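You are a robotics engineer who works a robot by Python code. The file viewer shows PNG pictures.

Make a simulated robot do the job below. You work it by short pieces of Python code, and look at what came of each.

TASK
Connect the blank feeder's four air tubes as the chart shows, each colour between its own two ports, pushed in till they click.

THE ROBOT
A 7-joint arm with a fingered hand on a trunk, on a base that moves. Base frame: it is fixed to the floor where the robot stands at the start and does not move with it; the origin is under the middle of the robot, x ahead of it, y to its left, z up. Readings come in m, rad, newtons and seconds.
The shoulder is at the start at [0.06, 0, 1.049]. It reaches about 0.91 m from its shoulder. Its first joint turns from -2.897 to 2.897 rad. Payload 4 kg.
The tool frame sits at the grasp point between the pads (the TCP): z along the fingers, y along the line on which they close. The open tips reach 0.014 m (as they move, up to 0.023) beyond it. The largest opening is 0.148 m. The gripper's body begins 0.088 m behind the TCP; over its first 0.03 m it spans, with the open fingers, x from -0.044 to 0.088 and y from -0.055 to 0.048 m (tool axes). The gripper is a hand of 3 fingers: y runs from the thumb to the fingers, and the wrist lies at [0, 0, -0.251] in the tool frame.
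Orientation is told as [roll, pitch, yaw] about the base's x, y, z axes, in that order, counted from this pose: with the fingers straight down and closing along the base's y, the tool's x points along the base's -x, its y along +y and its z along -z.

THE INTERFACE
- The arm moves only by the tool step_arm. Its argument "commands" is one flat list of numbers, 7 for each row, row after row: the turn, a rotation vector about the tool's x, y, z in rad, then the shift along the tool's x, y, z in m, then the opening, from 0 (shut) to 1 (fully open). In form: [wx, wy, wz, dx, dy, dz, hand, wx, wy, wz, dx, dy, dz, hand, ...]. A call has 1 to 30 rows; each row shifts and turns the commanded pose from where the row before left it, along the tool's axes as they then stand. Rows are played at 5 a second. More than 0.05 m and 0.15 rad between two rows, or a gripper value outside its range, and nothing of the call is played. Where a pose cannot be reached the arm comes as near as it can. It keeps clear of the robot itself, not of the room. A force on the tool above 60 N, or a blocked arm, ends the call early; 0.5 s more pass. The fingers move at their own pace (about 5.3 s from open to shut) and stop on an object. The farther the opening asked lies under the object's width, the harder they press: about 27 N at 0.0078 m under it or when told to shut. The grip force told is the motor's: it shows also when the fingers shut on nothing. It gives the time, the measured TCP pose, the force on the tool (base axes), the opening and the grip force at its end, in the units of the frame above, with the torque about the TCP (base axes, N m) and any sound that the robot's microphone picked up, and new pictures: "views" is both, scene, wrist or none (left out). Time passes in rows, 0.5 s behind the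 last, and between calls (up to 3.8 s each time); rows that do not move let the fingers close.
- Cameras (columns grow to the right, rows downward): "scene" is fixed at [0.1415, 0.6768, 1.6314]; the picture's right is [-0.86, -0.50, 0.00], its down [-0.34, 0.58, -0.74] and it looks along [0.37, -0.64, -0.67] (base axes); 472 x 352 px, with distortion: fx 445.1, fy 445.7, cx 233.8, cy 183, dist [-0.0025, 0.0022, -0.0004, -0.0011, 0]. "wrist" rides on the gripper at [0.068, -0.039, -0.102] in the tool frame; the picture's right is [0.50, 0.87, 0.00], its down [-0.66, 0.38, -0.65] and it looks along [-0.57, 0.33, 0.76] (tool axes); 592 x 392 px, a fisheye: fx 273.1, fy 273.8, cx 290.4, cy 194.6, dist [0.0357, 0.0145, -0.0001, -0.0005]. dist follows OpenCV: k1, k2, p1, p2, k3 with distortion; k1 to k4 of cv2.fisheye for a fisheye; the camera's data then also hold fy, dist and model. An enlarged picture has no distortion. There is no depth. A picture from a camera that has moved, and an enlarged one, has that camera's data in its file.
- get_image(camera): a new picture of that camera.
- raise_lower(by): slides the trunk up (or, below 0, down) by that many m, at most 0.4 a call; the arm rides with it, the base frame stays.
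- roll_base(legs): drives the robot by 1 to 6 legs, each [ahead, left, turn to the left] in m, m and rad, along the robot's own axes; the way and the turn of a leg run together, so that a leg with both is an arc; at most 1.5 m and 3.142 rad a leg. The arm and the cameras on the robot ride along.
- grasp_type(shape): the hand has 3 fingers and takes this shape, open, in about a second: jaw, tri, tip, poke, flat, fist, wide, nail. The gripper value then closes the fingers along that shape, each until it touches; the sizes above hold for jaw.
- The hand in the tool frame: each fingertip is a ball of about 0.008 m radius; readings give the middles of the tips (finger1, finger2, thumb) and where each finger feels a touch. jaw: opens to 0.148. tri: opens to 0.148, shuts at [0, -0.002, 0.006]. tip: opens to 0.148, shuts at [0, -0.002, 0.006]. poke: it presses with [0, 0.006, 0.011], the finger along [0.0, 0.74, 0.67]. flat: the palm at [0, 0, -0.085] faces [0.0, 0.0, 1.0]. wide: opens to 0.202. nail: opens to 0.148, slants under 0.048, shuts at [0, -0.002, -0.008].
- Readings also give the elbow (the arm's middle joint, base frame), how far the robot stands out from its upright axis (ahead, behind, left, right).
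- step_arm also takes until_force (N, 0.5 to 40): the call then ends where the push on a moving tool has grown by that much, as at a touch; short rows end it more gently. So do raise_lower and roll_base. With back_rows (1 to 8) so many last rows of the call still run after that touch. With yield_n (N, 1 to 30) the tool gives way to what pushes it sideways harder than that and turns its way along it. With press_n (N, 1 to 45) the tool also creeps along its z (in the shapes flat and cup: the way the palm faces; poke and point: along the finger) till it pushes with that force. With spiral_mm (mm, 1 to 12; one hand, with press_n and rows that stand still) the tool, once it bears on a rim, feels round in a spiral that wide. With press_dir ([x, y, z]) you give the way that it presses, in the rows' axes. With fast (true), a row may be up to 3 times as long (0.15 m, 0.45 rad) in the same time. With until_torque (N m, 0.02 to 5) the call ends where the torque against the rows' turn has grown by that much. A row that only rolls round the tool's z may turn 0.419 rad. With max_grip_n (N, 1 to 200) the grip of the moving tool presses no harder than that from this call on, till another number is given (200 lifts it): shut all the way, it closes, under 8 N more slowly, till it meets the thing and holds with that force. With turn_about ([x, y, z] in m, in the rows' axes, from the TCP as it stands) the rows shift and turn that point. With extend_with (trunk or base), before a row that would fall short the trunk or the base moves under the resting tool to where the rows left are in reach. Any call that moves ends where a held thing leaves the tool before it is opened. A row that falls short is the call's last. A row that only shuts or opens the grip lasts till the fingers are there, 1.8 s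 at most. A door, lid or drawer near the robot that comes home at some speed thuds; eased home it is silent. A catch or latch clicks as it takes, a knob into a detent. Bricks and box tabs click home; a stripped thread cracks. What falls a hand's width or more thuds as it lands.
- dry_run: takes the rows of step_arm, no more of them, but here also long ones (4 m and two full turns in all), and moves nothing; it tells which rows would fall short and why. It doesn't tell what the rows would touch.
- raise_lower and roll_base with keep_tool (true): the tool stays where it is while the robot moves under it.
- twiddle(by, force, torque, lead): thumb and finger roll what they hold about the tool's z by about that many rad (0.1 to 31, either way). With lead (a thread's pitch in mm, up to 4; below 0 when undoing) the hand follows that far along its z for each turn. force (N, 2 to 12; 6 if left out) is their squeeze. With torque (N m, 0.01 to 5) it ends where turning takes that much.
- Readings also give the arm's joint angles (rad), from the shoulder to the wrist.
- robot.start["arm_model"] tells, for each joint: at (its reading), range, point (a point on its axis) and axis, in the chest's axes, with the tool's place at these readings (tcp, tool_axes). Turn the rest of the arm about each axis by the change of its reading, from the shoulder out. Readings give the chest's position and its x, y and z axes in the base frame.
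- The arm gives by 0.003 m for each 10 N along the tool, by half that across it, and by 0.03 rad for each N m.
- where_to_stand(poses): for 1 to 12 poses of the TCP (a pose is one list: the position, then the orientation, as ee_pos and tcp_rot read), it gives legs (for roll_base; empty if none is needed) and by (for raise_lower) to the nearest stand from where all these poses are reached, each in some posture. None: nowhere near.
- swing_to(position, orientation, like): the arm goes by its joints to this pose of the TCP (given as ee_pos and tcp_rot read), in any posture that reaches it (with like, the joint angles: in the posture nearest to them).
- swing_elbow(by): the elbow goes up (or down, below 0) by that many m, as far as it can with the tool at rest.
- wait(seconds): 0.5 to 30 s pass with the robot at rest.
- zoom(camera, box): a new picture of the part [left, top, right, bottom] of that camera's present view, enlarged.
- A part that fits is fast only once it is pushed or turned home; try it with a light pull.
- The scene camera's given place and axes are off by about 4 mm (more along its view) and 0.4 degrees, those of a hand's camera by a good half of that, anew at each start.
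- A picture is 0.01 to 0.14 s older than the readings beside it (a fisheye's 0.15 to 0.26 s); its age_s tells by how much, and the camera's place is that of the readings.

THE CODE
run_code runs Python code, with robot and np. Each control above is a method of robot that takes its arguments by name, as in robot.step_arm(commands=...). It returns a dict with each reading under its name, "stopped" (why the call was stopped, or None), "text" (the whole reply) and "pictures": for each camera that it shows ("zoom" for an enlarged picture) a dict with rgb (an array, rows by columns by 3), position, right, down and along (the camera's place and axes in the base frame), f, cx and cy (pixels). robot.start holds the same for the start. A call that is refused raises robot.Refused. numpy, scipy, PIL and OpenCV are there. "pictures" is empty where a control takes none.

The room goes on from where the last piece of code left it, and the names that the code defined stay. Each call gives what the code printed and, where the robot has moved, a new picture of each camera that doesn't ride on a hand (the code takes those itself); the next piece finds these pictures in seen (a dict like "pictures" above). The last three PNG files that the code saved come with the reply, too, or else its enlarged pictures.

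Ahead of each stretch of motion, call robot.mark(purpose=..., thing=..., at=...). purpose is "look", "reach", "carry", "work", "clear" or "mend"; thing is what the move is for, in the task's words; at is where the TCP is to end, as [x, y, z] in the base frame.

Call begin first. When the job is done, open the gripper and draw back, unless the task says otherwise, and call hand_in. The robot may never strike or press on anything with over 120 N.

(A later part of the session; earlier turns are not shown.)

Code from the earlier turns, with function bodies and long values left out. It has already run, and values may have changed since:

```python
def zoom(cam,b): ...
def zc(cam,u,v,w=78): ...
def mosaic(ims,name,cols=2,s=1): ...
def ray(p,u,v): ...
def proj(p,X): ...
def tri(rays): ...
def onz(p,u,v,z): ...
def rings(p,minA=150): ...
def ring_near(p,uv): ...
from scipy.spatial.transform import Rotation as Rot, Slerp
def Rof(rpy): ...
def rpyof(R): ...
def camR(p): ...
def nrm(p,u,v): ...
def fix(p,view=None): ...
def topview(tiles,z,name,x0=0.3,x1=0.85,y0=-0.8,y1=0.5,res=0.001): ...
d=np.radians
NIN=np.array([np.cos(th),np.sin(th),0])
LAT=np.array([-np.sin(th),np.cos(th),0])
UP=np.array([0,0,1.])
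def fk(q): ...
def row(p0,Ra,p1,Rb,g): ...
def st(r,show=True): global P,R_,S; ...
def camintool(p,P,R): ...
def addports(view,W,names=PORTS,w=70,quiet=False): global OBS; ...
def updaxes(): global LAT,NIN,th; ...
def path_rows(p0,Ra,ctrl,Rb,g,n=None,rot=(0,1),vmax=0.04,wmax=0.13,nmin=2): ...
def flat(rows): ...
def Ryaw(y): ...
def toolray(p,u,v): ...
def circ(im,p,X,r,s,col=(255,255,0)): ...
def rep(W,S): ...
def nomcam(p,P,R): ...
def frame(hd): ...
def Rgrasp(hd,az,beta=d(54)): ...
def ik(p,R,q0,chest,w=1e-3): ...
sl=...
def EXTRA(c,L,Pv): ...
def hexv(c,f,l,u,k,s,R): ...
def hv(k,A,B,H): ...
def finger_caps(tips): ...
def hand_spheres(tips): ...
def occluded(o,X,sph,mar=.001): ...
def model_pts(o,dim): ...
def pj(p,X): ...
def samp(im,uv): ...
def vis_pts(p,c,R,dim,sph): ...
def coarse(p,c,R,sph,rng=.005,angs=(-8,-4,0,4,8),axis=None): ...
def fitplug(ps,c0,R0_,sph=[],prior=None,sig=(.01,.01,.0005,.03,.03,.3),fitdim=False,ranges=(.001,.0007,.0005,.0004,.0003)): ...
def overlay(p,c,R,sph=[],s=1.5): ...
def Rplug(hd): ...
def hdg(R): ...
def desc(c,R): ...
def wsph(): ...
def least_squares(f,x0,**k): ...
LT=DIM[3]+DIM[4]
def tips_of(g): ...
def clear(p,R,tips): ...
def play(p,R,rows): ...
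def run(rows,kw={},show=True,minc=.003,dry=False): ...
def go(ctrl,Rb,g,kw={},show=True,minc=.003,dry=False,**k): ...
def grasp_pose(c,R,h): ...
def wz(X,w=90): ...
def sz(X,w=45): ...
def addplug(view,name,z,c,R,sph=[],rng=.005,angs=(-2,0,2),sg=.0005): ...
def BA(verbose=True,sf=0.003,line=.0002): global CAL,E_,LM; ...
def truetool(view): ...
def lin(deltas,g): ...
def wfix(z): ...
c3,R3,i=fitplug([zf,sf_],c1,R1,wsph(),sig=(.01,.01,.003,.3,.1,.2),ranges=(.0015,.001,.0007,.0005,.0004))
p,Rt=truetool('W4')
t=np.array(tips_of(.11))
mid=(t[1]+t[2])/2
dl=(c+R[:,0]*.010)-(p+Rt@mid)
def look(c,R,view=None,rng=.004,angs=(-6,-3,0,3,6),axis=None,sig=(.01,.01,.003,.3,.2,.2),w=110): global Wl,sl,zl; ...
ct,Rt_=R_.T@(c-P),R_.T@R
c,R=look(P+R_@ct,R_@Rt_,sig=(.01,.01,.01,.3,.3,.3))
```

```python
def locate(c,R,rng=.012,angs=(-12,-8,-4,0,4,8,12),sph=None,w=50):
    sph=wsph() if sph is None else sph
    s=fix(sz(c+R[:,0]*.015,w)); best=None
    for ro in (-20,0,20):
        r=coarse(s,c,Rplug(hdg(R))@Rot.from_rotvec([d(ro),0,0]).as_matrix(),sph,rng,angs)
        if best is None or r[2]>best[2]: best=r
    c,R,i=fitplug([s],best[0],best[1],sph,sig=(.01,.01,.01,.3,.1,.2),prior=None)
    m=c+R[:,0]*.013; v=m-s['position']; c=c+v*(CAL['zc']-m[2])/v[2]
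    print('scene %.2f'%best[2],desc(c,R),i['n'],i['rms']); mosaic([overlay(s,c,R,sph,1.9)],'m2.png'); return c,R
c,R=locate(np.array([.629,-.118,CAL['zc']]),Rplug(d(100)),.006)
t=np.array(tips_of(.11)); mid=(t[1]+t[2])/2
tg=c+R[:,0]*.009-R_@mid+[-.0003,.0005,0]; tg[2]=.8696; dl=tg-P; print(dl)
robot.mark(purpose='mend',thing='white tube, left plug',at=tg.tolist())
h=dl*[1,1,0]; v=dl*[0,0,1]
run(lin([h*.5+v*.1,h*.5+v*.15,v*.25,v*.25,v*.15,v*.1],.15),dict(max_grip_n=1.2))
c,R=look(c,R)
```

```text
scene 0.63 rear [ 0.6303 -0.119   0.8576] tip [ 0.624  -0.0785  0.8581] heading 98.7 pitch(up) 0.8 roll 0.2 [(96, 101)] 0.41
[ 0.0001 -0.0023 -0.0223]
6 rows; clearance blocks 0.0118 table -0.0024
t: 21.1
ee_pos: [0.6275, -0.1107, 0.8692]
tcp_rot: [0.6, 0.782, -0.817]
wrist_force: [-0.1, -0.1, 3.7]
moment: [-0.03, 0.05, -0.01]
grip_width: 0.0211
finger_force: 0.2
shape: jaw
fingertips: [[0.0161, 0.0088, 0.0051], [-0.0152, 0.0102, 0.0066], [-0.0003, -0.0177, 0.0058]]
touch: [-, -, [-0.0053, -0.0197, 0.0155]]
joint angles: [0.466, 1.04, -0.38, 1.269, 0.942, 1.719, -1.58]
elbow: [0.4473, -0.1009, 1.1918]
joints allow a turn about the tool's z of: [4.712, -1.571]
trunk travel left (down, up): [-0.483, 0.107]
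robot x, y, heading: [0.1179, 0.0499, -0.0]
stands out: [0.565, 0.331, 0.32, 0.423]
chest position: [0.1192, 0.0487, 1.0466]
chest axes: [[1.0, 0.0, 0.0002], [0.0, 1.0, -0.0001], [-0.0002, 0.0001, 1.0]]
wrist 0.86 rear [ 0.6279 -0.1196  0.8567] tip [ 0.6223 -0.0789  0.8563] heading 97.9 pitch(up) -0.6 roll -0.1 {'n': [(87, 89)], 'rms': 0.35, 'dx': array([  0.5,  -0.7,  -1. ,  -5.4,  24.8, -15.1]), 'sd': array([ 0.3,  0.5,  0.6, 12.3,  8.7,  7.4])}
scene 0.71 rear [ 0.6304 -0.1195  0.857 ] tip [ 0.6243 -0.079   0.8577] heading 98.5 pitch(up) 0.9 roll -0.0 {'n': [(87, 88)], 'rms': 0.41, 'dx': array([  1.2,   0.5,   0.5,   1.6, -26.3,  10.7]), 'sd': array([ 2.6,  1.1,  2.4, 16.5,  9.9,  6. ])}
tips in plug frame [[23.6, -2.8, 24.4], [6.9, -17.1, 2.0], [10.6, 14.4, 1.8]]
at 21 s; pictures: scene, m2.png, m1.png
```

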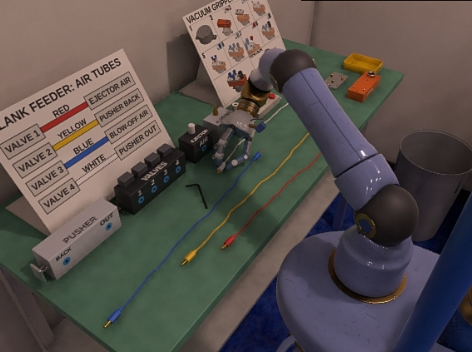

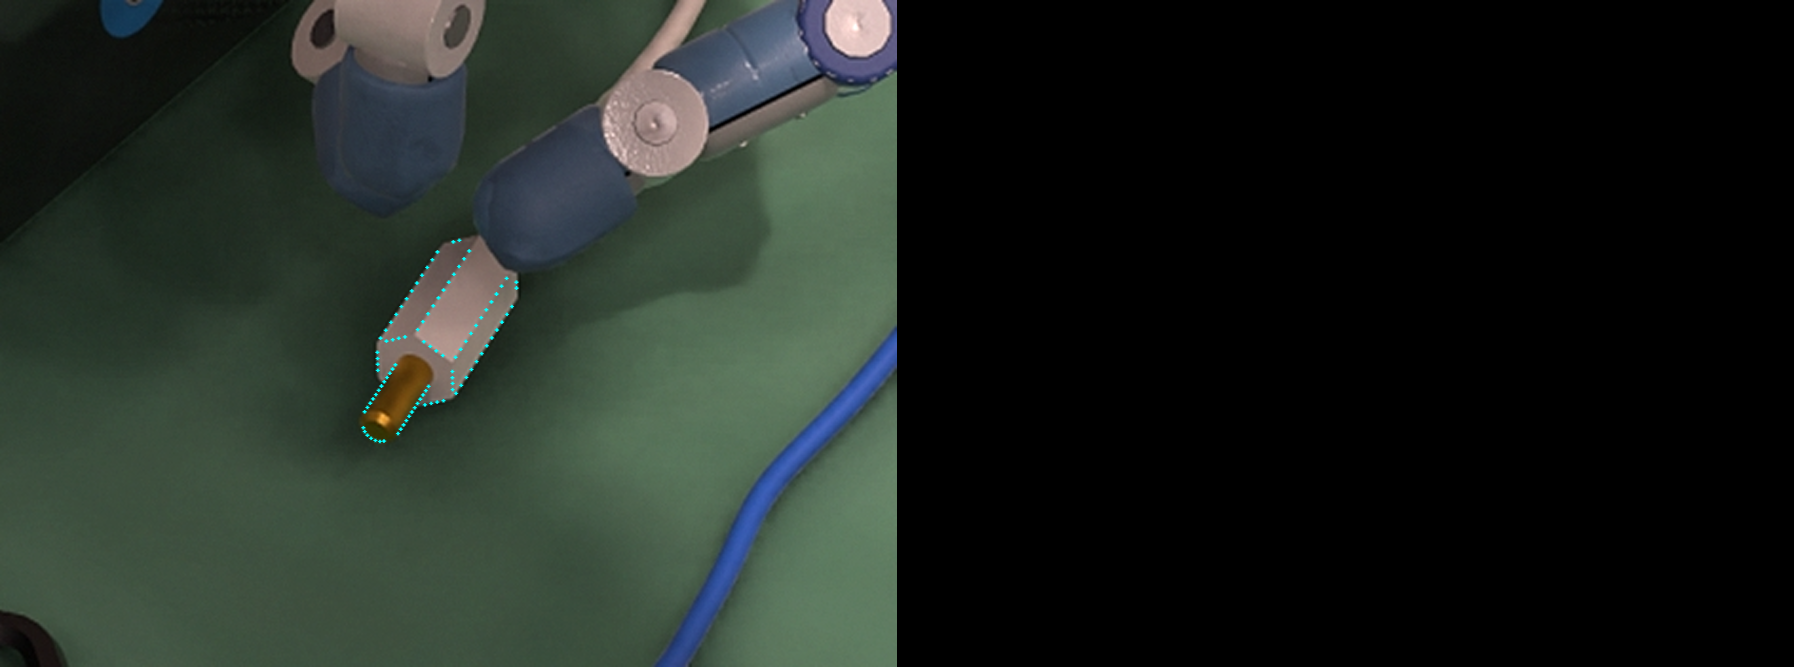

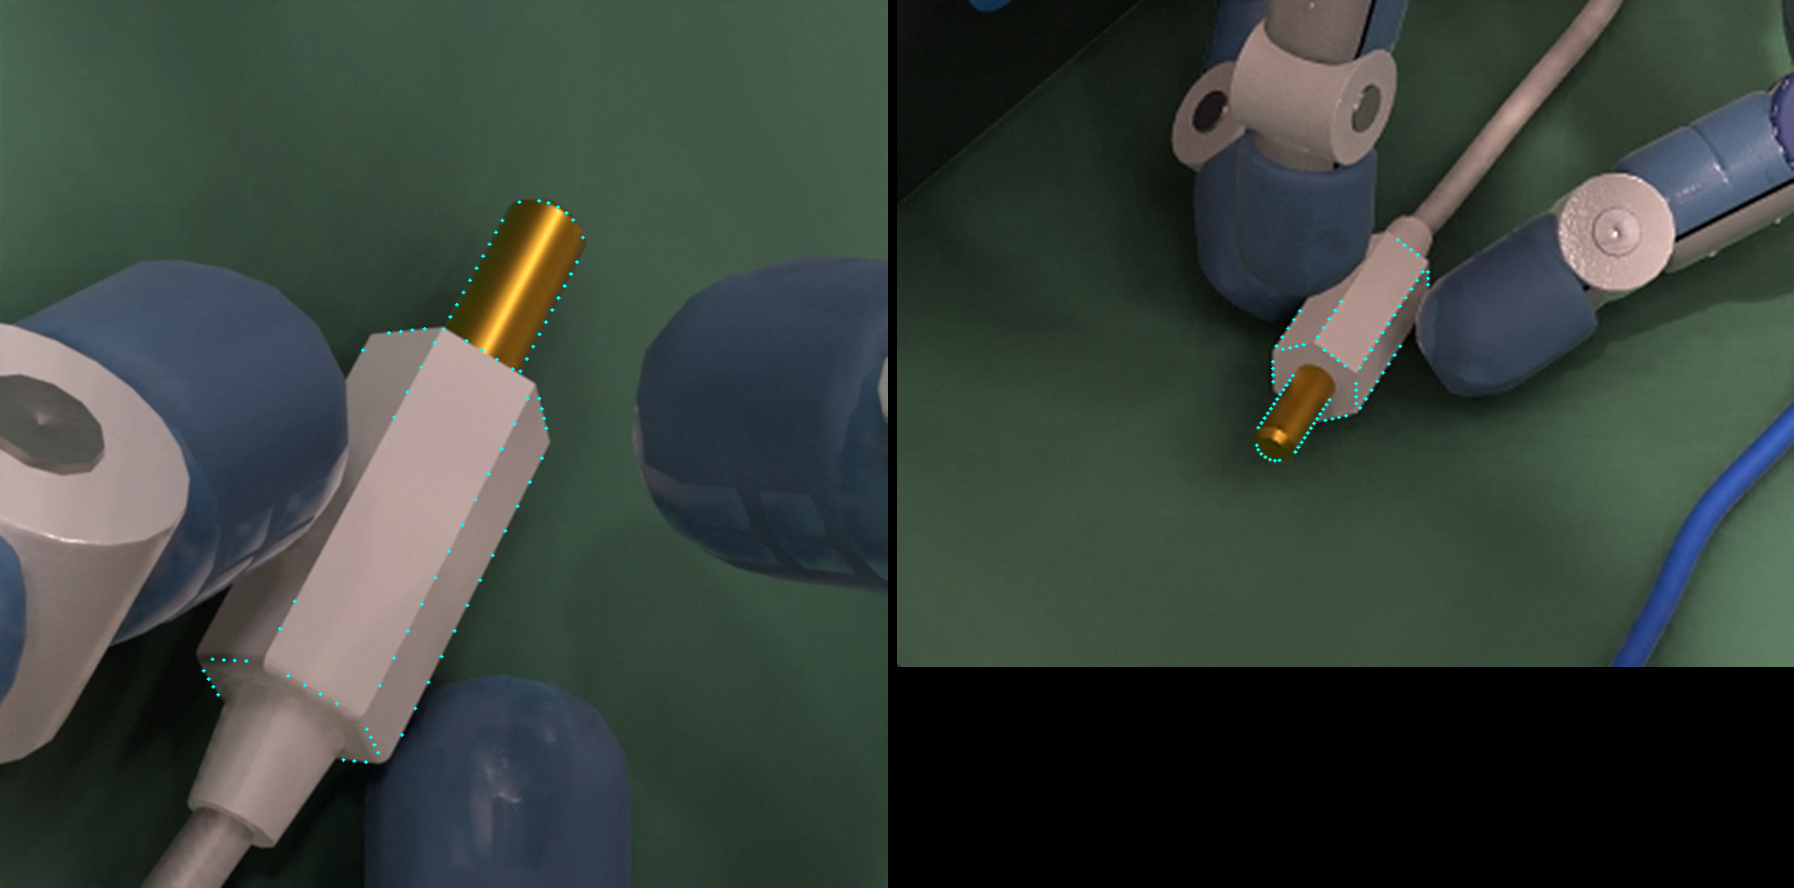

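```python
run(lin([[0,0,.0005],[0,0,0],[0,0,0],[0,0,0]],.09),dict(max_grip_n=1.2))
c,R=look(c,R)
```

```text
4 rows; clearance blocks 0.0130 table -0.0015
t: 22.5
ee_pos: [0.628, -0.1108, 0.8691]
tcp_rot: [0.6, 0.78, -0.817]
wrist_force: [0.1, -0.2, 0.4]
mean force: [0.04, -0.41, -0.04]
moment: [0.0, -0.03, 0.0]
grip_width: 0.0191
finger_force: 1.2
shape: jaw
fingertips: [[0.0137, 0.0074, 0.0053], [-0.0148, 0.0088, 0.0054], [-0.0008, -0.016, 0.0059]]
joint angles: [0.466, 1.04, -0.38, 1.269, 0.942, 1.717, -1.58]
elbow: [0.4473, -0.1009, 1.1918]
joints allow a turn about the tool's z of: [4.712, -1.571]
trunk travel left (down, up): [-0.483, 0.107]
robot x, y, heading: [0.1179, 0.0499, -0.0]
stands out: [0.565, 0.331, 0.32, 0.423]
chest position: [0.1195, 0.0486, 1.0466]
chest axes: [[1.0, 0.0, -0.0001], [0.0, 1.0, 0.0], [0.0001, 0.0, 1.0]]
wrist 0.87 rear [ 0.6281 -0.1194  0.8583] tip [ 0.6248 -0.0786  0.8579] heading 94.7 pitch(up) -0.5 roll -0.1 {'n': [(85, 85)], 'rms': 0.35, 'dx': array([-1.1,  1.3,  1.5,  0. , -1.5, -3.3]), 'sd': array([ 0.4,  0.4,  0.6, 12.6,  8.4,  7. ])}
scene 0.75 rear [ 0.6294 -0.1185  0.858 ] tip [ 0.6256 -0.0777  0.8586] heading 95.3 pitch(up) 0.9 roll -0.1 {'n': [(78, 78)], 'rms': 0.42, 'dx': array([  0.9,   0.1,  -0.1,   0. , -24.7,  10.7]), 'sd': array([ 2.5,  1.3,  2.4, 17.3,  9.7,  7.4])}
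tips in plug frame [[22.0, -1.5, 20.3], [6.5, -15.4, 0.8], [9.7, 12.9, 0.4]]
at 23 s; pictures: scene, m1.png
```

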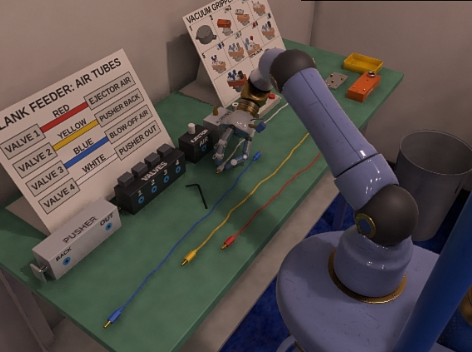

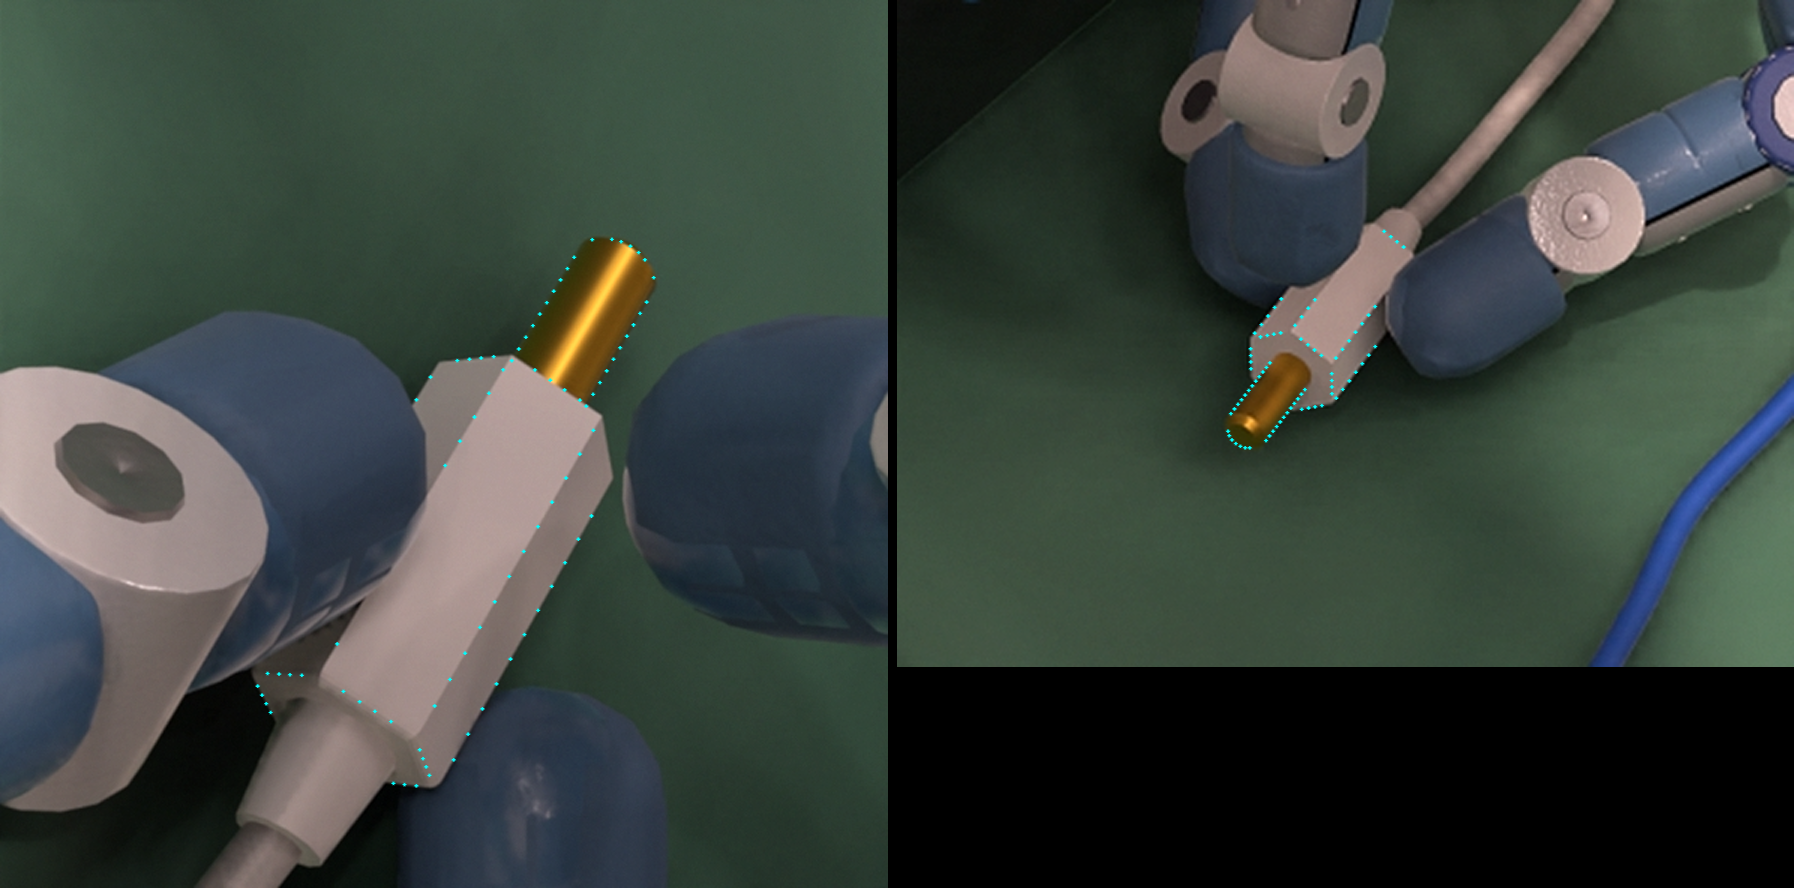

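```python
ct,Rt_=R_.T@(c-P),R_.T@R
robot.mark(purpose='carry',thing='white tube, left plug',at=(P+[0,0,.025]).tolist())
run(lin([[0,0,0],[0,0,0],[0,0,.002],[0,0,.005],[0,0,.007],[0,0,.007],[0,0,.004]],.09),dict(max_grip_n=2))
c,R=look(P+R_@ct,R_@Rt_,sig=(.01,.01,.01,.3,.3,.3))
```

```text
7 rows; clearance blocks 0.0127 table -0.0017
t: 24.1
ee_pos: [0.6299, -0.11, 0.8905]
tcp_rot: [0.6, 0.779, -0.819]
wrist_force: [0.2, 0.4, -0.5]
moment: [0.0, -0.01, -0.02]
grip_width: 0.0156
finger_force: 1.2
shape: jaw
fingertips: [[0.0109, 0.0075, 0.0053], [-0.0127, 0.0065, 0.0052], [-0.0008, -0.0145, 0.0044]]
joint angles: [0.464, 1.0, -0.38, 1.272, 0.934, 1.74, -1.555]
elbow: [0.443, -0.0979, 1.2004]
joints allow a turn about the tool's z of: [4.712, -1.571]
trunk travel left (down, up): [-0.483, 0.107]
robot x, y, heading: [0.1179, 0.0499, -0.0]
stands out: [0.563, 0.331, 0.32, 0.423]
chest position: [0.1195, 0.0487, 1.0466]
chest axes: [[1.0, 0.0, -0.0001], [0.0, 1.0, 0.0], [0.0001, 0.0, 1.0]]
stopped in row 7: the held thing left the tool; the commanded pose is now the measured one
wrist 0.17 rear [ 0.6269 -0.1246  0.8807] tip [ 0.6226 -0.0838  0.8819] heading 95.9 pitch(up) 1.6 roll 0.8 {'n': [(17, 79)], 'rms': 0.55, 'dx': array([ -0.4,   0.8,   1.3,  17.9, -37.9,  23.6]), 'sd': array([ 0.9,  1.3,  1.8, 41.5, 53. , 37.7])}
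scene 0.22 rear [ 0.6294 -0.1289  0.8793] tip [ 0.6232 -0.0888  0.8853] heading 98.9 pitch(up) 8.3 roll -5.6 {'n': [(20, 62)], 'rms': 0.5, 'dx': array([   1.4,    0.2,   -0.5, -108.4, -119.3,   46.4]), 'sd': array([  7. ,   3.7,   6.2,  42.1, 105.4,  59. ])}
tips in plug frame [[26.0, -7.1, 17.4], [12.4, -16.3, 0.4], [14.6, 7.7, 0.8]]
at 24 s; pictures: scene, m1.png
```

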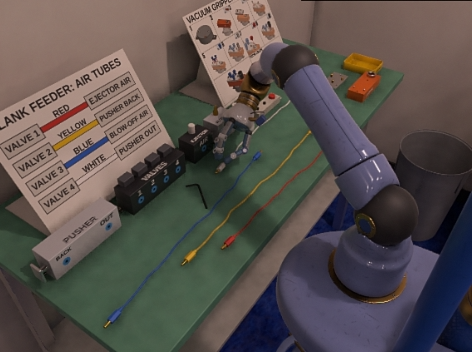

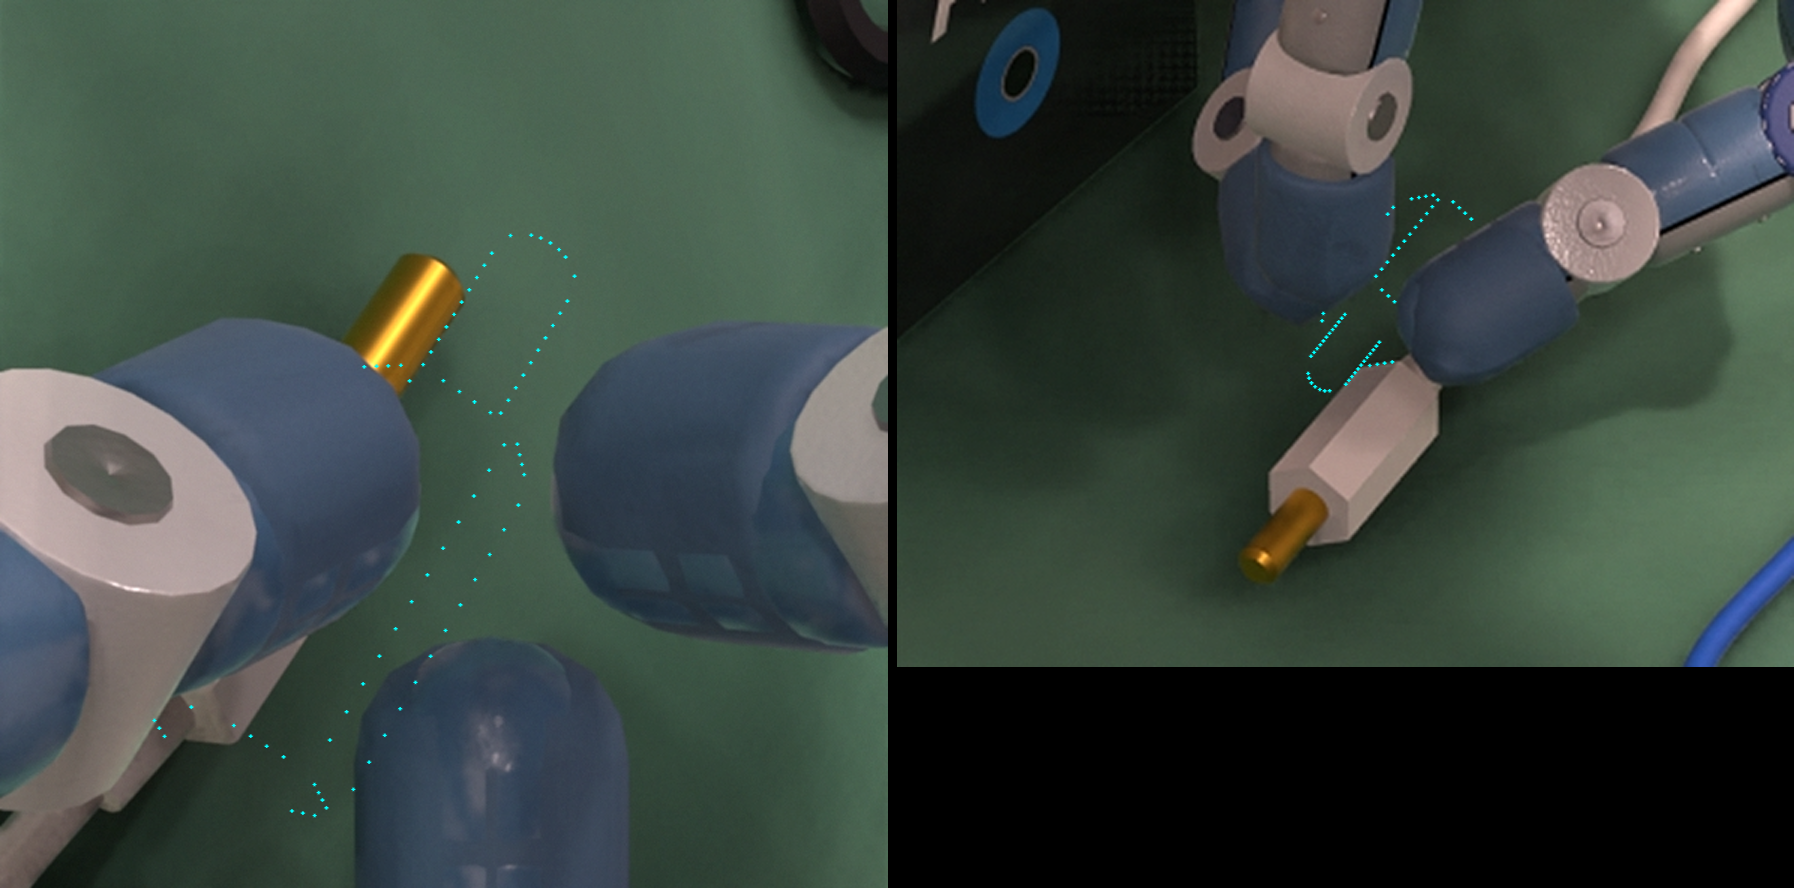

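```python
c,R=locate(np.array([.629,-.118,CAL['zc']]),Rplug(d(94)),.006)
tg=c+R[:,0]*.011-R_@mid+[-.0012,.0005,0]; tg[2]=.8698; dl=tg-P; print(dl)
robot.mark(purpose='mend',thing='white tube, left plug',at=tg.tolist())
h=dl*[1,1,0]; v=dl*[0,0,1]
run(lin([h*.5+v*.1,h*.5+v*.15,v*.25,v*.25,v*.15,v*.1],.15),dict(max_grip_n=3.5),show=False); print(S['ee_pos'],S['wrist_force'],S.get('touch'),S['fingertips'])
run(lin([[0,0,0]]*8,.105),dict(max_grip_n=3.5))
c,R=look(c,R)
```

```text
scene 0.65 rear [ 0.6294 -0.1184  0.8576] tip [ 0.6276 -0.0775  0.858 ] heading 92.6 pitch(up) 0.5 roll -0.8 [(106, 107)] 0.47
[-0.0021  0.0029 -0.0207]
6 rows; clearance blocks 0.0118 table -0.0022
[0.6266, -0.1083, 0.8706] [0.1, -0.3, 0.7] [None, None, [-0.0049, -0.0203, 0.0145]] [[0.0166, 0.0102, 0.0057], [-0.0162, 0.0091, 0.006], [-0.0002, -0.0193, 0.0056]]
8 rows; clearance blocks 0.0147 table -0.0001
t: 28.3
ee_pos: [0.6267, -0.1083, 0.8708]
tcp_rot: [0.602, 0.78, -0.816]
wrist_force: [-0.3, 0.5, 0.6]
mean force: [-0.05, 0.0, 0.11]
moment: [0.03, 0.0, 0.0]
grip_width: 0.0164
finger_force: 1.2
shape: jaw
fingertips: [[0.0122, 0.0077, 0.0048], [-0.0135, 0.0084, 0.0063], [0.0004, -0.0149, 0.0059]]
touch: [-, [-0.0112, 0.0011, 0.0071], [-0.0051, -0.0099, 0.0063]]
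joint angles: [0.466, 1.028, -0.37, 1.29, 0.935, 1.705, -1.583]
elbow: [0.4461, -0.098, 1.1952]
joints allow a turn about the tool's z of: [4.712, -1.571]
trunk travel left (down, up): [-0.483, 0.107]
robot x, y, heading: [0.1179, 0.0499, -0.0]
stands out: [0.561, 0.331, 0.32, 0.42]
chest position: [0.1195, 0.0487, 1.0466]
chest axes: [[1.0, 0.0, -0.0001], [0.0, 1.0, 0.0], [0.0001, 0.0, 1.0]]
wrist 0.61 rear [ 0.6263 -0.1178  0.8576] tip [ 0.626  -0.0768  0.8581] heading 90.4 pitch(up) 0.7 roll 2.2 {'n': [(53, 73)], 'rms': 0.56, 'dx': array([ -0.5,   1. ,   0. ,  50.9,  -2.7, -38.4]), 'sd': array([ 0.7,  0.8,  1.1, 37.5, 11.8, 10.3])}
scene 0.52 rear [ 0.626  -0.1177  0.8578] tip [ 0.6261 -0.0767  0.8578] heading 89.8 pitch(up) -0.0 roll -1.9 {'n': [(66, 84)], 'rms': 0.83, 'dx': array([ -0.4,  -0.1,   0.1, -70.5,  11.8, -10. ]), 'sd': array([ 2.8,  1.7,  2.5, 37.8, 14.6, 14.7])}
tips in plug frame [[21.8, -1.4, 22.0], [9.9, -14.5, 3.4], [10.5, 12.7, 4.0]]
at 28 s; pictures: scene, m2.png, m1.png
```

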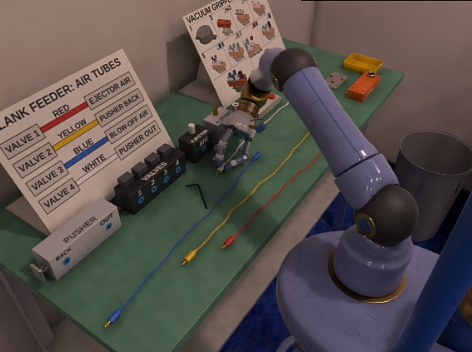

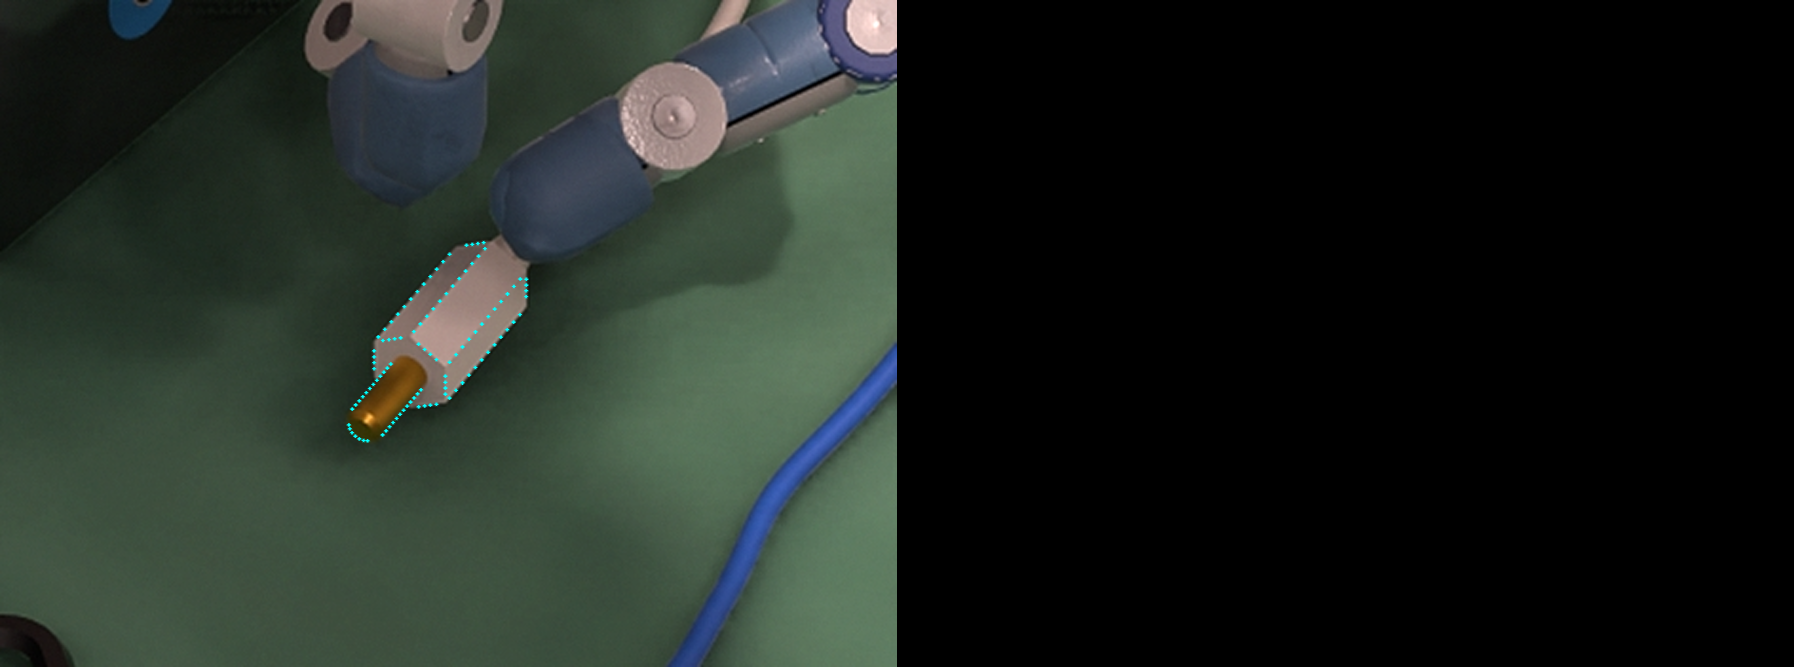

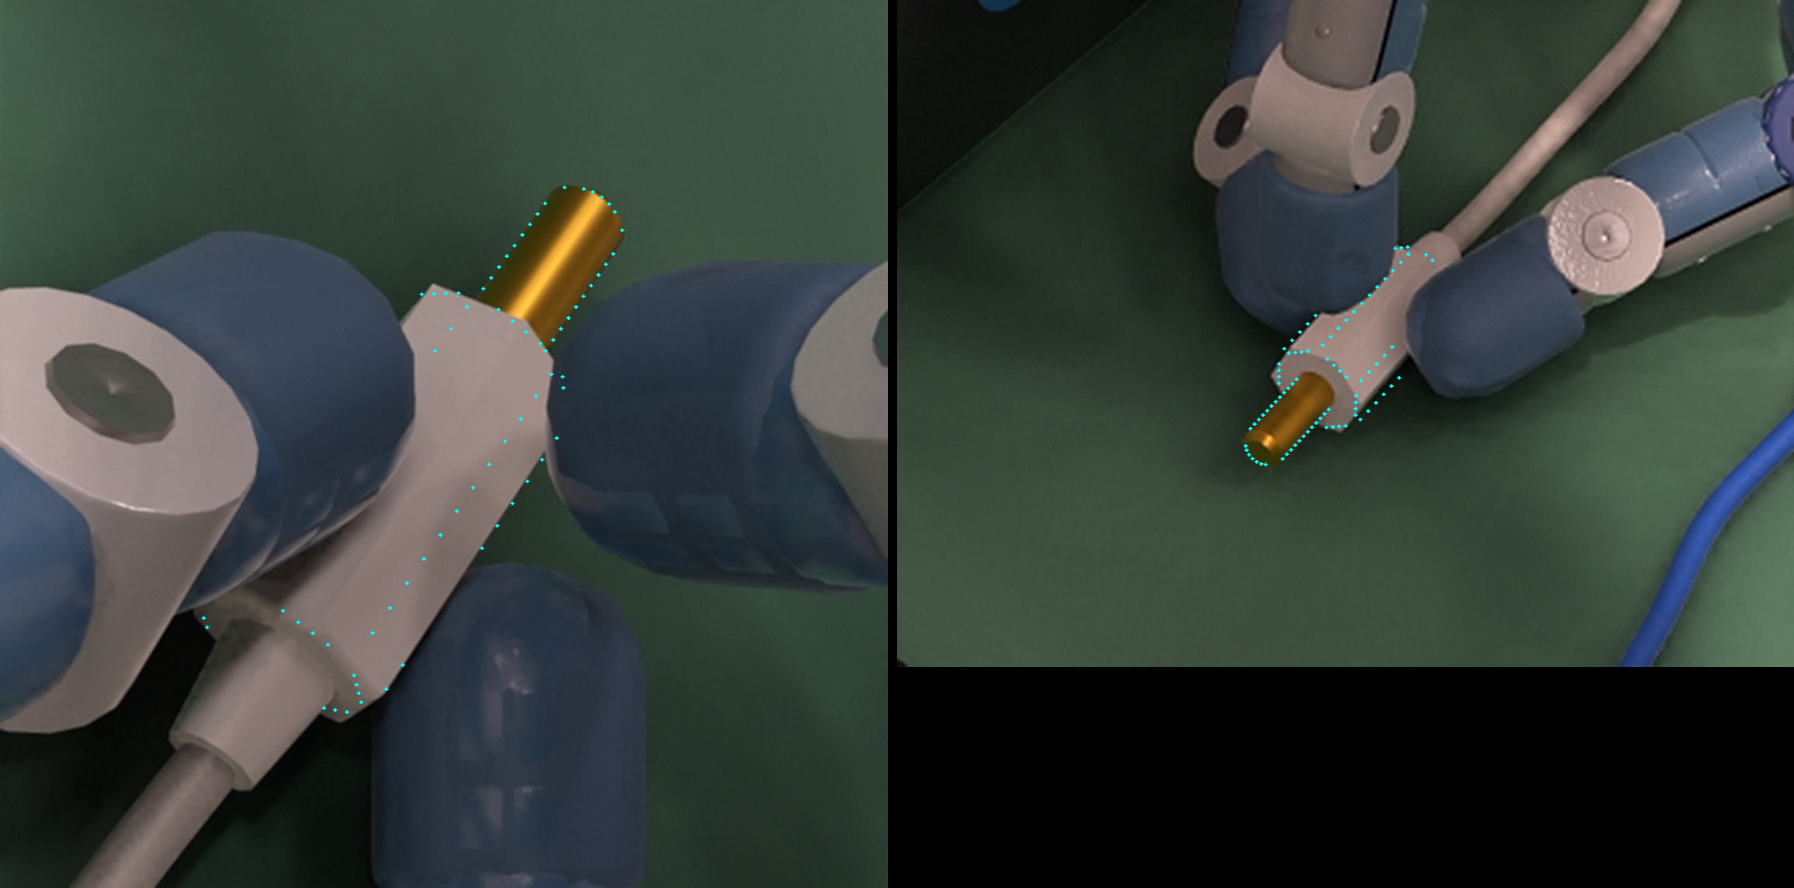

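```python
def look(c,R,rng=.004,angs=(-6,-3,0,3,6),axis=None,sig=(.01,.01,.01,.3,.3,.3),w=110,rolls=(-20,0,20),pitches=(0,),scene=True):
    global Wl,zl,sl,CS
    Wl,zl=wz(c+R[:,0]*.02,w); sl=sz(c+R[:,0]*.015); zf=wfix(zl); sf=fix(sl); sph=wsph(); cand=[]
    for ro in rolls:
        for pi in pitches:
            Rn=Rot.from_rotvec(-np.cross(UP,R[:,0])*d(pi)).as_matrix()@R@Rot.from_rotvec([d(ro),0,0]).as_matrix()
            c1,R1,sc=coarse(zf,c+(R-Rn)@[.01,0,0],Rn,sph,rng,angs,axis); c1,R1,i=fitplug([zf],c1,R1,sph,sig=sig); sc=coarse(zf,c1,R1,sph,0,(0,))[2]; cand.append((sc,c1,R1,i))
    sc,c1,R1,i=max(cand,key=lambda x:x[0]); print('wrist %.2f'%sc,desc(c1,R1),i['n'],i['rms'],i['sd'])
    try:
        c2,R2,sc=coarse(sf,c1,R1,sph,.004,(-3,0,3)); c2,R2,i=fitplug([sf],c2,R2,sph,sig=(.01,.01,.002,.1,.1,.1)); print('scene %.2f'%sc,desc(c2,R2),i['n'],i['rms'])
    except Exception as e: c2,R2=c1,R1; print('scene fit failed')
    CS=(c2,R2)
    print('tips in plug frame',[np.round(Rplug(hdg(R1)).T@(P+R_@t-c1)*1000,1).tolist() for t in S['fingertips']])
    mosaic([overlay(zf,c1,R1,sph),overlay(sf,c2,R2,sph,1.9)],'m1.png')
    return c1,R1
run(lin([[0,0,-.001],[0,0,-.0007]],.105)+lin([[0,0,0]]*6,.07),dict(max_grip_n=3.5))
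c,R=look(c,R)
```

```text
8 rows; clearance blocks 0.0145 table -0.0016
t: 30.0
ee_pos: [0.6255, -0.1076, 0.8674]
tcp_rot: [0.603, 0.783, -0.817]
wrist_force: [0.3, -0.4, 2.5]
mean force: [-0.32, 0.1, 2.17]
moment: [-0.01, -0.02, -0.04]
grip_width: 0.0157
finger_force: 3.1
shape: jaw
fingertips: [[0.009, 0.0047, 0.0038], [-0.0106, 0.0079, 0.0052], [0.0004, -0.0149, 0.0059]]
touch: [-, [-0.0096, 0.0024, 0.0051], [-0.0042, -0.0107, 0.0057]]
joint angles: [0.468, 1.03, -0.37, 1.29, 0.935, 1.703, -1.583]
elbow: [0.4483, -0.0999, 1.1931]
joints allow a turn about the tool's z of: [4.712, -1.571]
trunk travel left (down, up): [-0.483, 0.107]
robot x, y, heading: [0.1179, 0.0499, -0.0]
stands out: [0.561, 0.331, 0.32, 0.42]
chest position: [0.1194, 0.0487, 1.0466]
chest axes: [[1.0, 0.0, 0.0], [0.0, 1.0, 0.0], [0.0, 0.0, 1.0]]
wrist 0.80 rear [ 0.6248 -0.1178  0.8569] tip [ 0.6241 -0.0769  0.8567] heading 90.9 pitch(up) -0.3 roll 31.7 [(60, 63)] 0.3 [ 0.6  0.9  0.6 23.2  6.2 11.5]
scene 0.74 rear [ 0.6276 -0.1188  0.8564] tip [ 0.6264 -0.0778  0.8569] heading 91.6 pitch(up) 0.7 roll 31.8 [(70, 73)] 0.57
tips in plug frame [[19.3, -0.8, 16.5], [10.9, -13.0, 3.2], [11.4, 12.2, 1.4]]
at 30 s; pictures: scene, m1.png
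```

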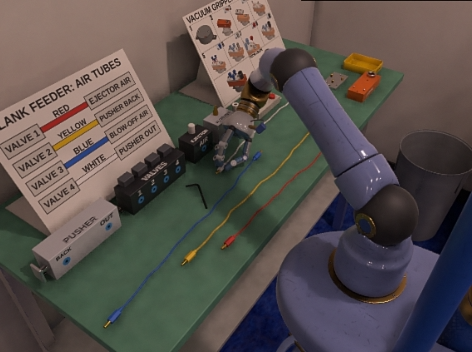

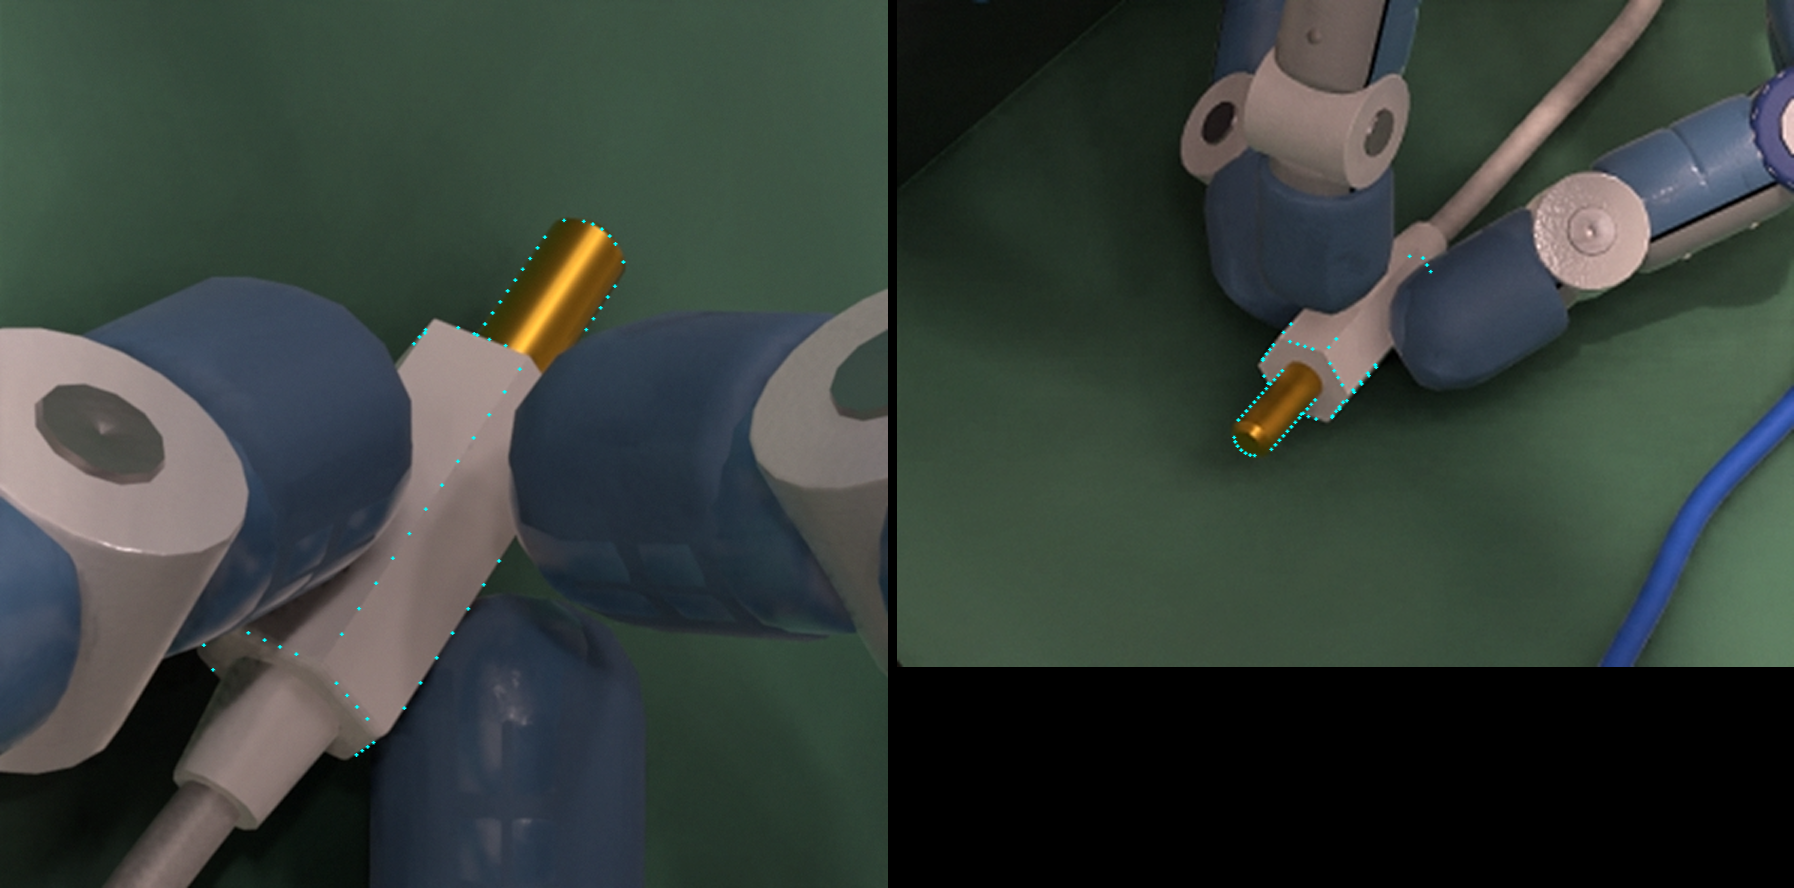

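```python
ct,Rt_=R_.T@(c-P),R_.T@R
robot.mark(purpose='carry',thing='white tube, left plug',at=(P+[0,0,.025]).tolist())
run(lin([[0,0,.002],[0,0,.004],[0,0,.006],[0,0,.007],[0,0,.006]],.07))
c,R=look(P+R_@ct,R_@Rt_,rolls=(0,),pitches=(0,-12))
```

```text
5 rows; clearance blocks 0.0165 table 0.0000
t: 31.4
ee_pos: [0.6269, -0.108, 0.8918]
tcp_rot: [0.6, 0.781, -0.818]
wrist_force: [0.1, -0.6, -0.5]
moment: [-0.02, 0.02, -0.03]
grip_width: 0.0156
finger_force: 3.5
shape: jaw
fingertips: [[0.009, 0.0047, 0.0038], [-0.0116, 0.0078, 0.004], [0.0004, -0.0149, 0.0059]]
touch: [-, [-0.01, 0.001, 0.0058], [-0.0039, -0.0102, 0.0067]]
joint angles: [0.466, 0.984, -0.37, 1.292, 0.923, 1.731, -1.553]
elbow: [0.4401, -0.0965, 1.2048]
joints allow a turn about the tool's z of: [4.712, -1.571]
trunk travel left (down, up): [-0.483, 0.107]
robot x, y, heading: [0.1179, 0.0499, -0.0]
stands out: [0.561, 0.331, 0.32, 0.42]
chest position: [0.1195, 0.0487, 1.0465]
chest axes: [[1.0, 0.0, -0.0001], [0.0, 1.0, 0.0], [0.0001, 0.0, 1.0]]
wrist 0.82 rear [ 0.6259 -0.1184  0.8801] tip [ 0.6253 -0.0774  0.8802] heading 90.8 pitch(up) 0.1 roll 33.2 [(58, 62)] 0.2 [ 0.6  1.1  0.4 25.8  5.7 12.4]
scene 0.73 rear [ 0.6278 -0.1191  0.8796] tip [ 0.6267 -0.0781  0.8806] heading 91.5 pitch(up) 1.4 roll 33.7 [(70, 75)] 0.53
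tips in plug frame [[19.4, -1.1, 17.7], [9.6, -13.7, 4.3], [11.4, 12.0, 2.5]]
at 31 s; pictures: scene, m1.png
```

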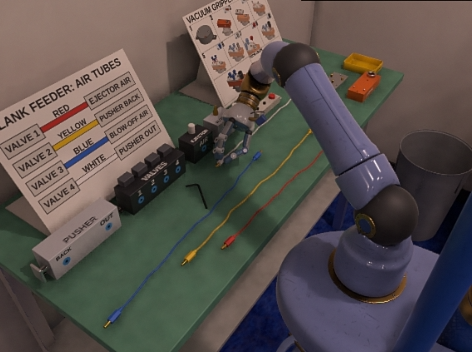

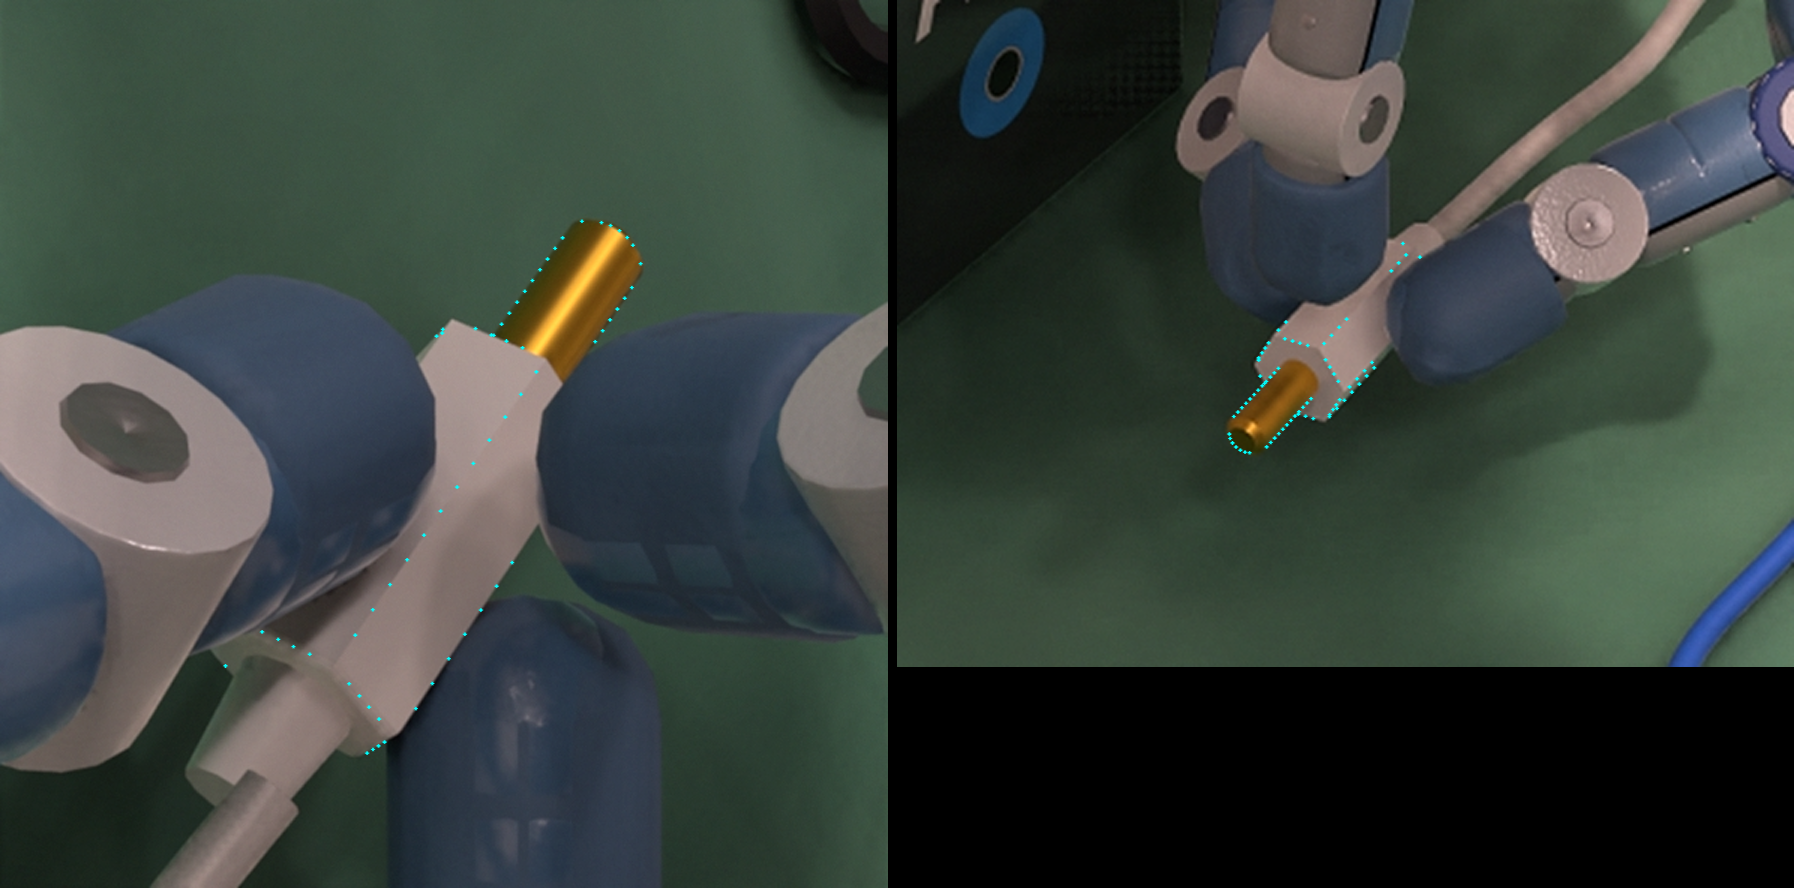

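```python
def align(c,R,port,gap,pitch=0.):
    # tool pose that puts the plug (now at c,R) on the port's axis, its tip gap before the face
    f=R[:,0]; A=np.array([f,np.cross(UP,f)/np.linalg.norm(np.cross(UP,f)),np.zeros(3)]); A[2]=np.cross(A[0],A[1])
    n=NIN*np.cos(pitch)+UP*np.sin(pitch); B=np.array([n,LAT,np.cross(n,LAT)]); D=B.T@A
    tip=c+f*LT; return port-NIN*gap+D@(P-tip),D@R_
def scene_top(name='top.png'):
    tl=[zoom('scene',[x,y,x+150,y+112]) for x,y in [(20,235),(20,130),(160,200),(160,95),(280,60),(280,160),(140,20)]]
    topview(tl,CAL['zt']+.003,name,x0=0.34,x1=.8,y0=-.75,y1=.48)
ct,Rt_=R_.T@(c-P),R_.T@R
tg,Rg=align(c,R,LM['po'],.012); print(tg)
robot.mark(purpose='carry',thing='white tube to PUSHER OUT',at=tg.tolist())
go([[.62,-.07,.94],[.60,.18,.945],tg-NIN*.05+[0,0.004,.005],tg],Rg,.07,rot=(.3,.92),vmax=.027)
c,R=look(P+R_@ct,R_@Rt_,rolls=(0,),pitches=(0,-10,10)); mosaic([Wl['rgb']],'w0.png',1,2); scene_top()
```

```text
[0.6838 0.2282 0.8926]
30 rows; clearance blocks 0.0154 table 0.0232
t: 37.9
ee_pos: [0.6301, 0.2221, 0.9119]
tcp_rot: [0.592, 0.78, -2.144]
wrist_force: [0.0, 0.6, -0.2]
moment: [0.0, 0.03, -0.01]
grip_width: 0.0112
finger_force: 0.1
shape: jaw
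fingertips: [[0.0101, 0.006, 0.0049], [-0.0091, 0.0042, 0.0051], [-0.0002, -0.0129, 0.0048]]
joint angles: [0.634, 0.843, 1.269, 2.477, 0.723, -1.037, 0.031]
elbow: [0.4056, -0.076, 1.2684]
joints allow a turn about the tool's z of: [4.014, -6.283]
trunk travel left (down, up): [-0.484, 0.106]
robot x, y, heading: [0.1179, 0.0499, -0.0]
stands out: [0.534, 0.331, 0.32, 0.31]
chest position: [0.1181, 0.0477, 1.0485]
chest axes: [[1.0, 0.0, 0.0001], [0.0, 1.0, 0.0003], [-0.0001, -0.0003, 1.0]]
heard: thud
stopped in row 23: the held thing left the tool; the commanded pose is now the measured one
wrist 0.15 rear [0.6225 0.2168 0.8987] tip [0.6617 0.2262 0.9063] heading 13.5 pitch(up) 10.7 roll 31.5 [(8, 35)] 0.57 [  3.2   7.8   4.1 259.1  66.7 113.2]
scene 0.16 rear [0.6184 0.2148 0.8977] tip [0.6582 0.2211 0.9053] heading 9.1 pitch(up) 10.6 roll 31.1 [(7, 27)] 0.45
tips in plug frame [[19.5, 3.1, 19.8], [9.2, -4.8, 5.5], [8.6, 14.5, 5.1]]
at 38 s; pictures: scene, m1.png, w0.png, top.png
```

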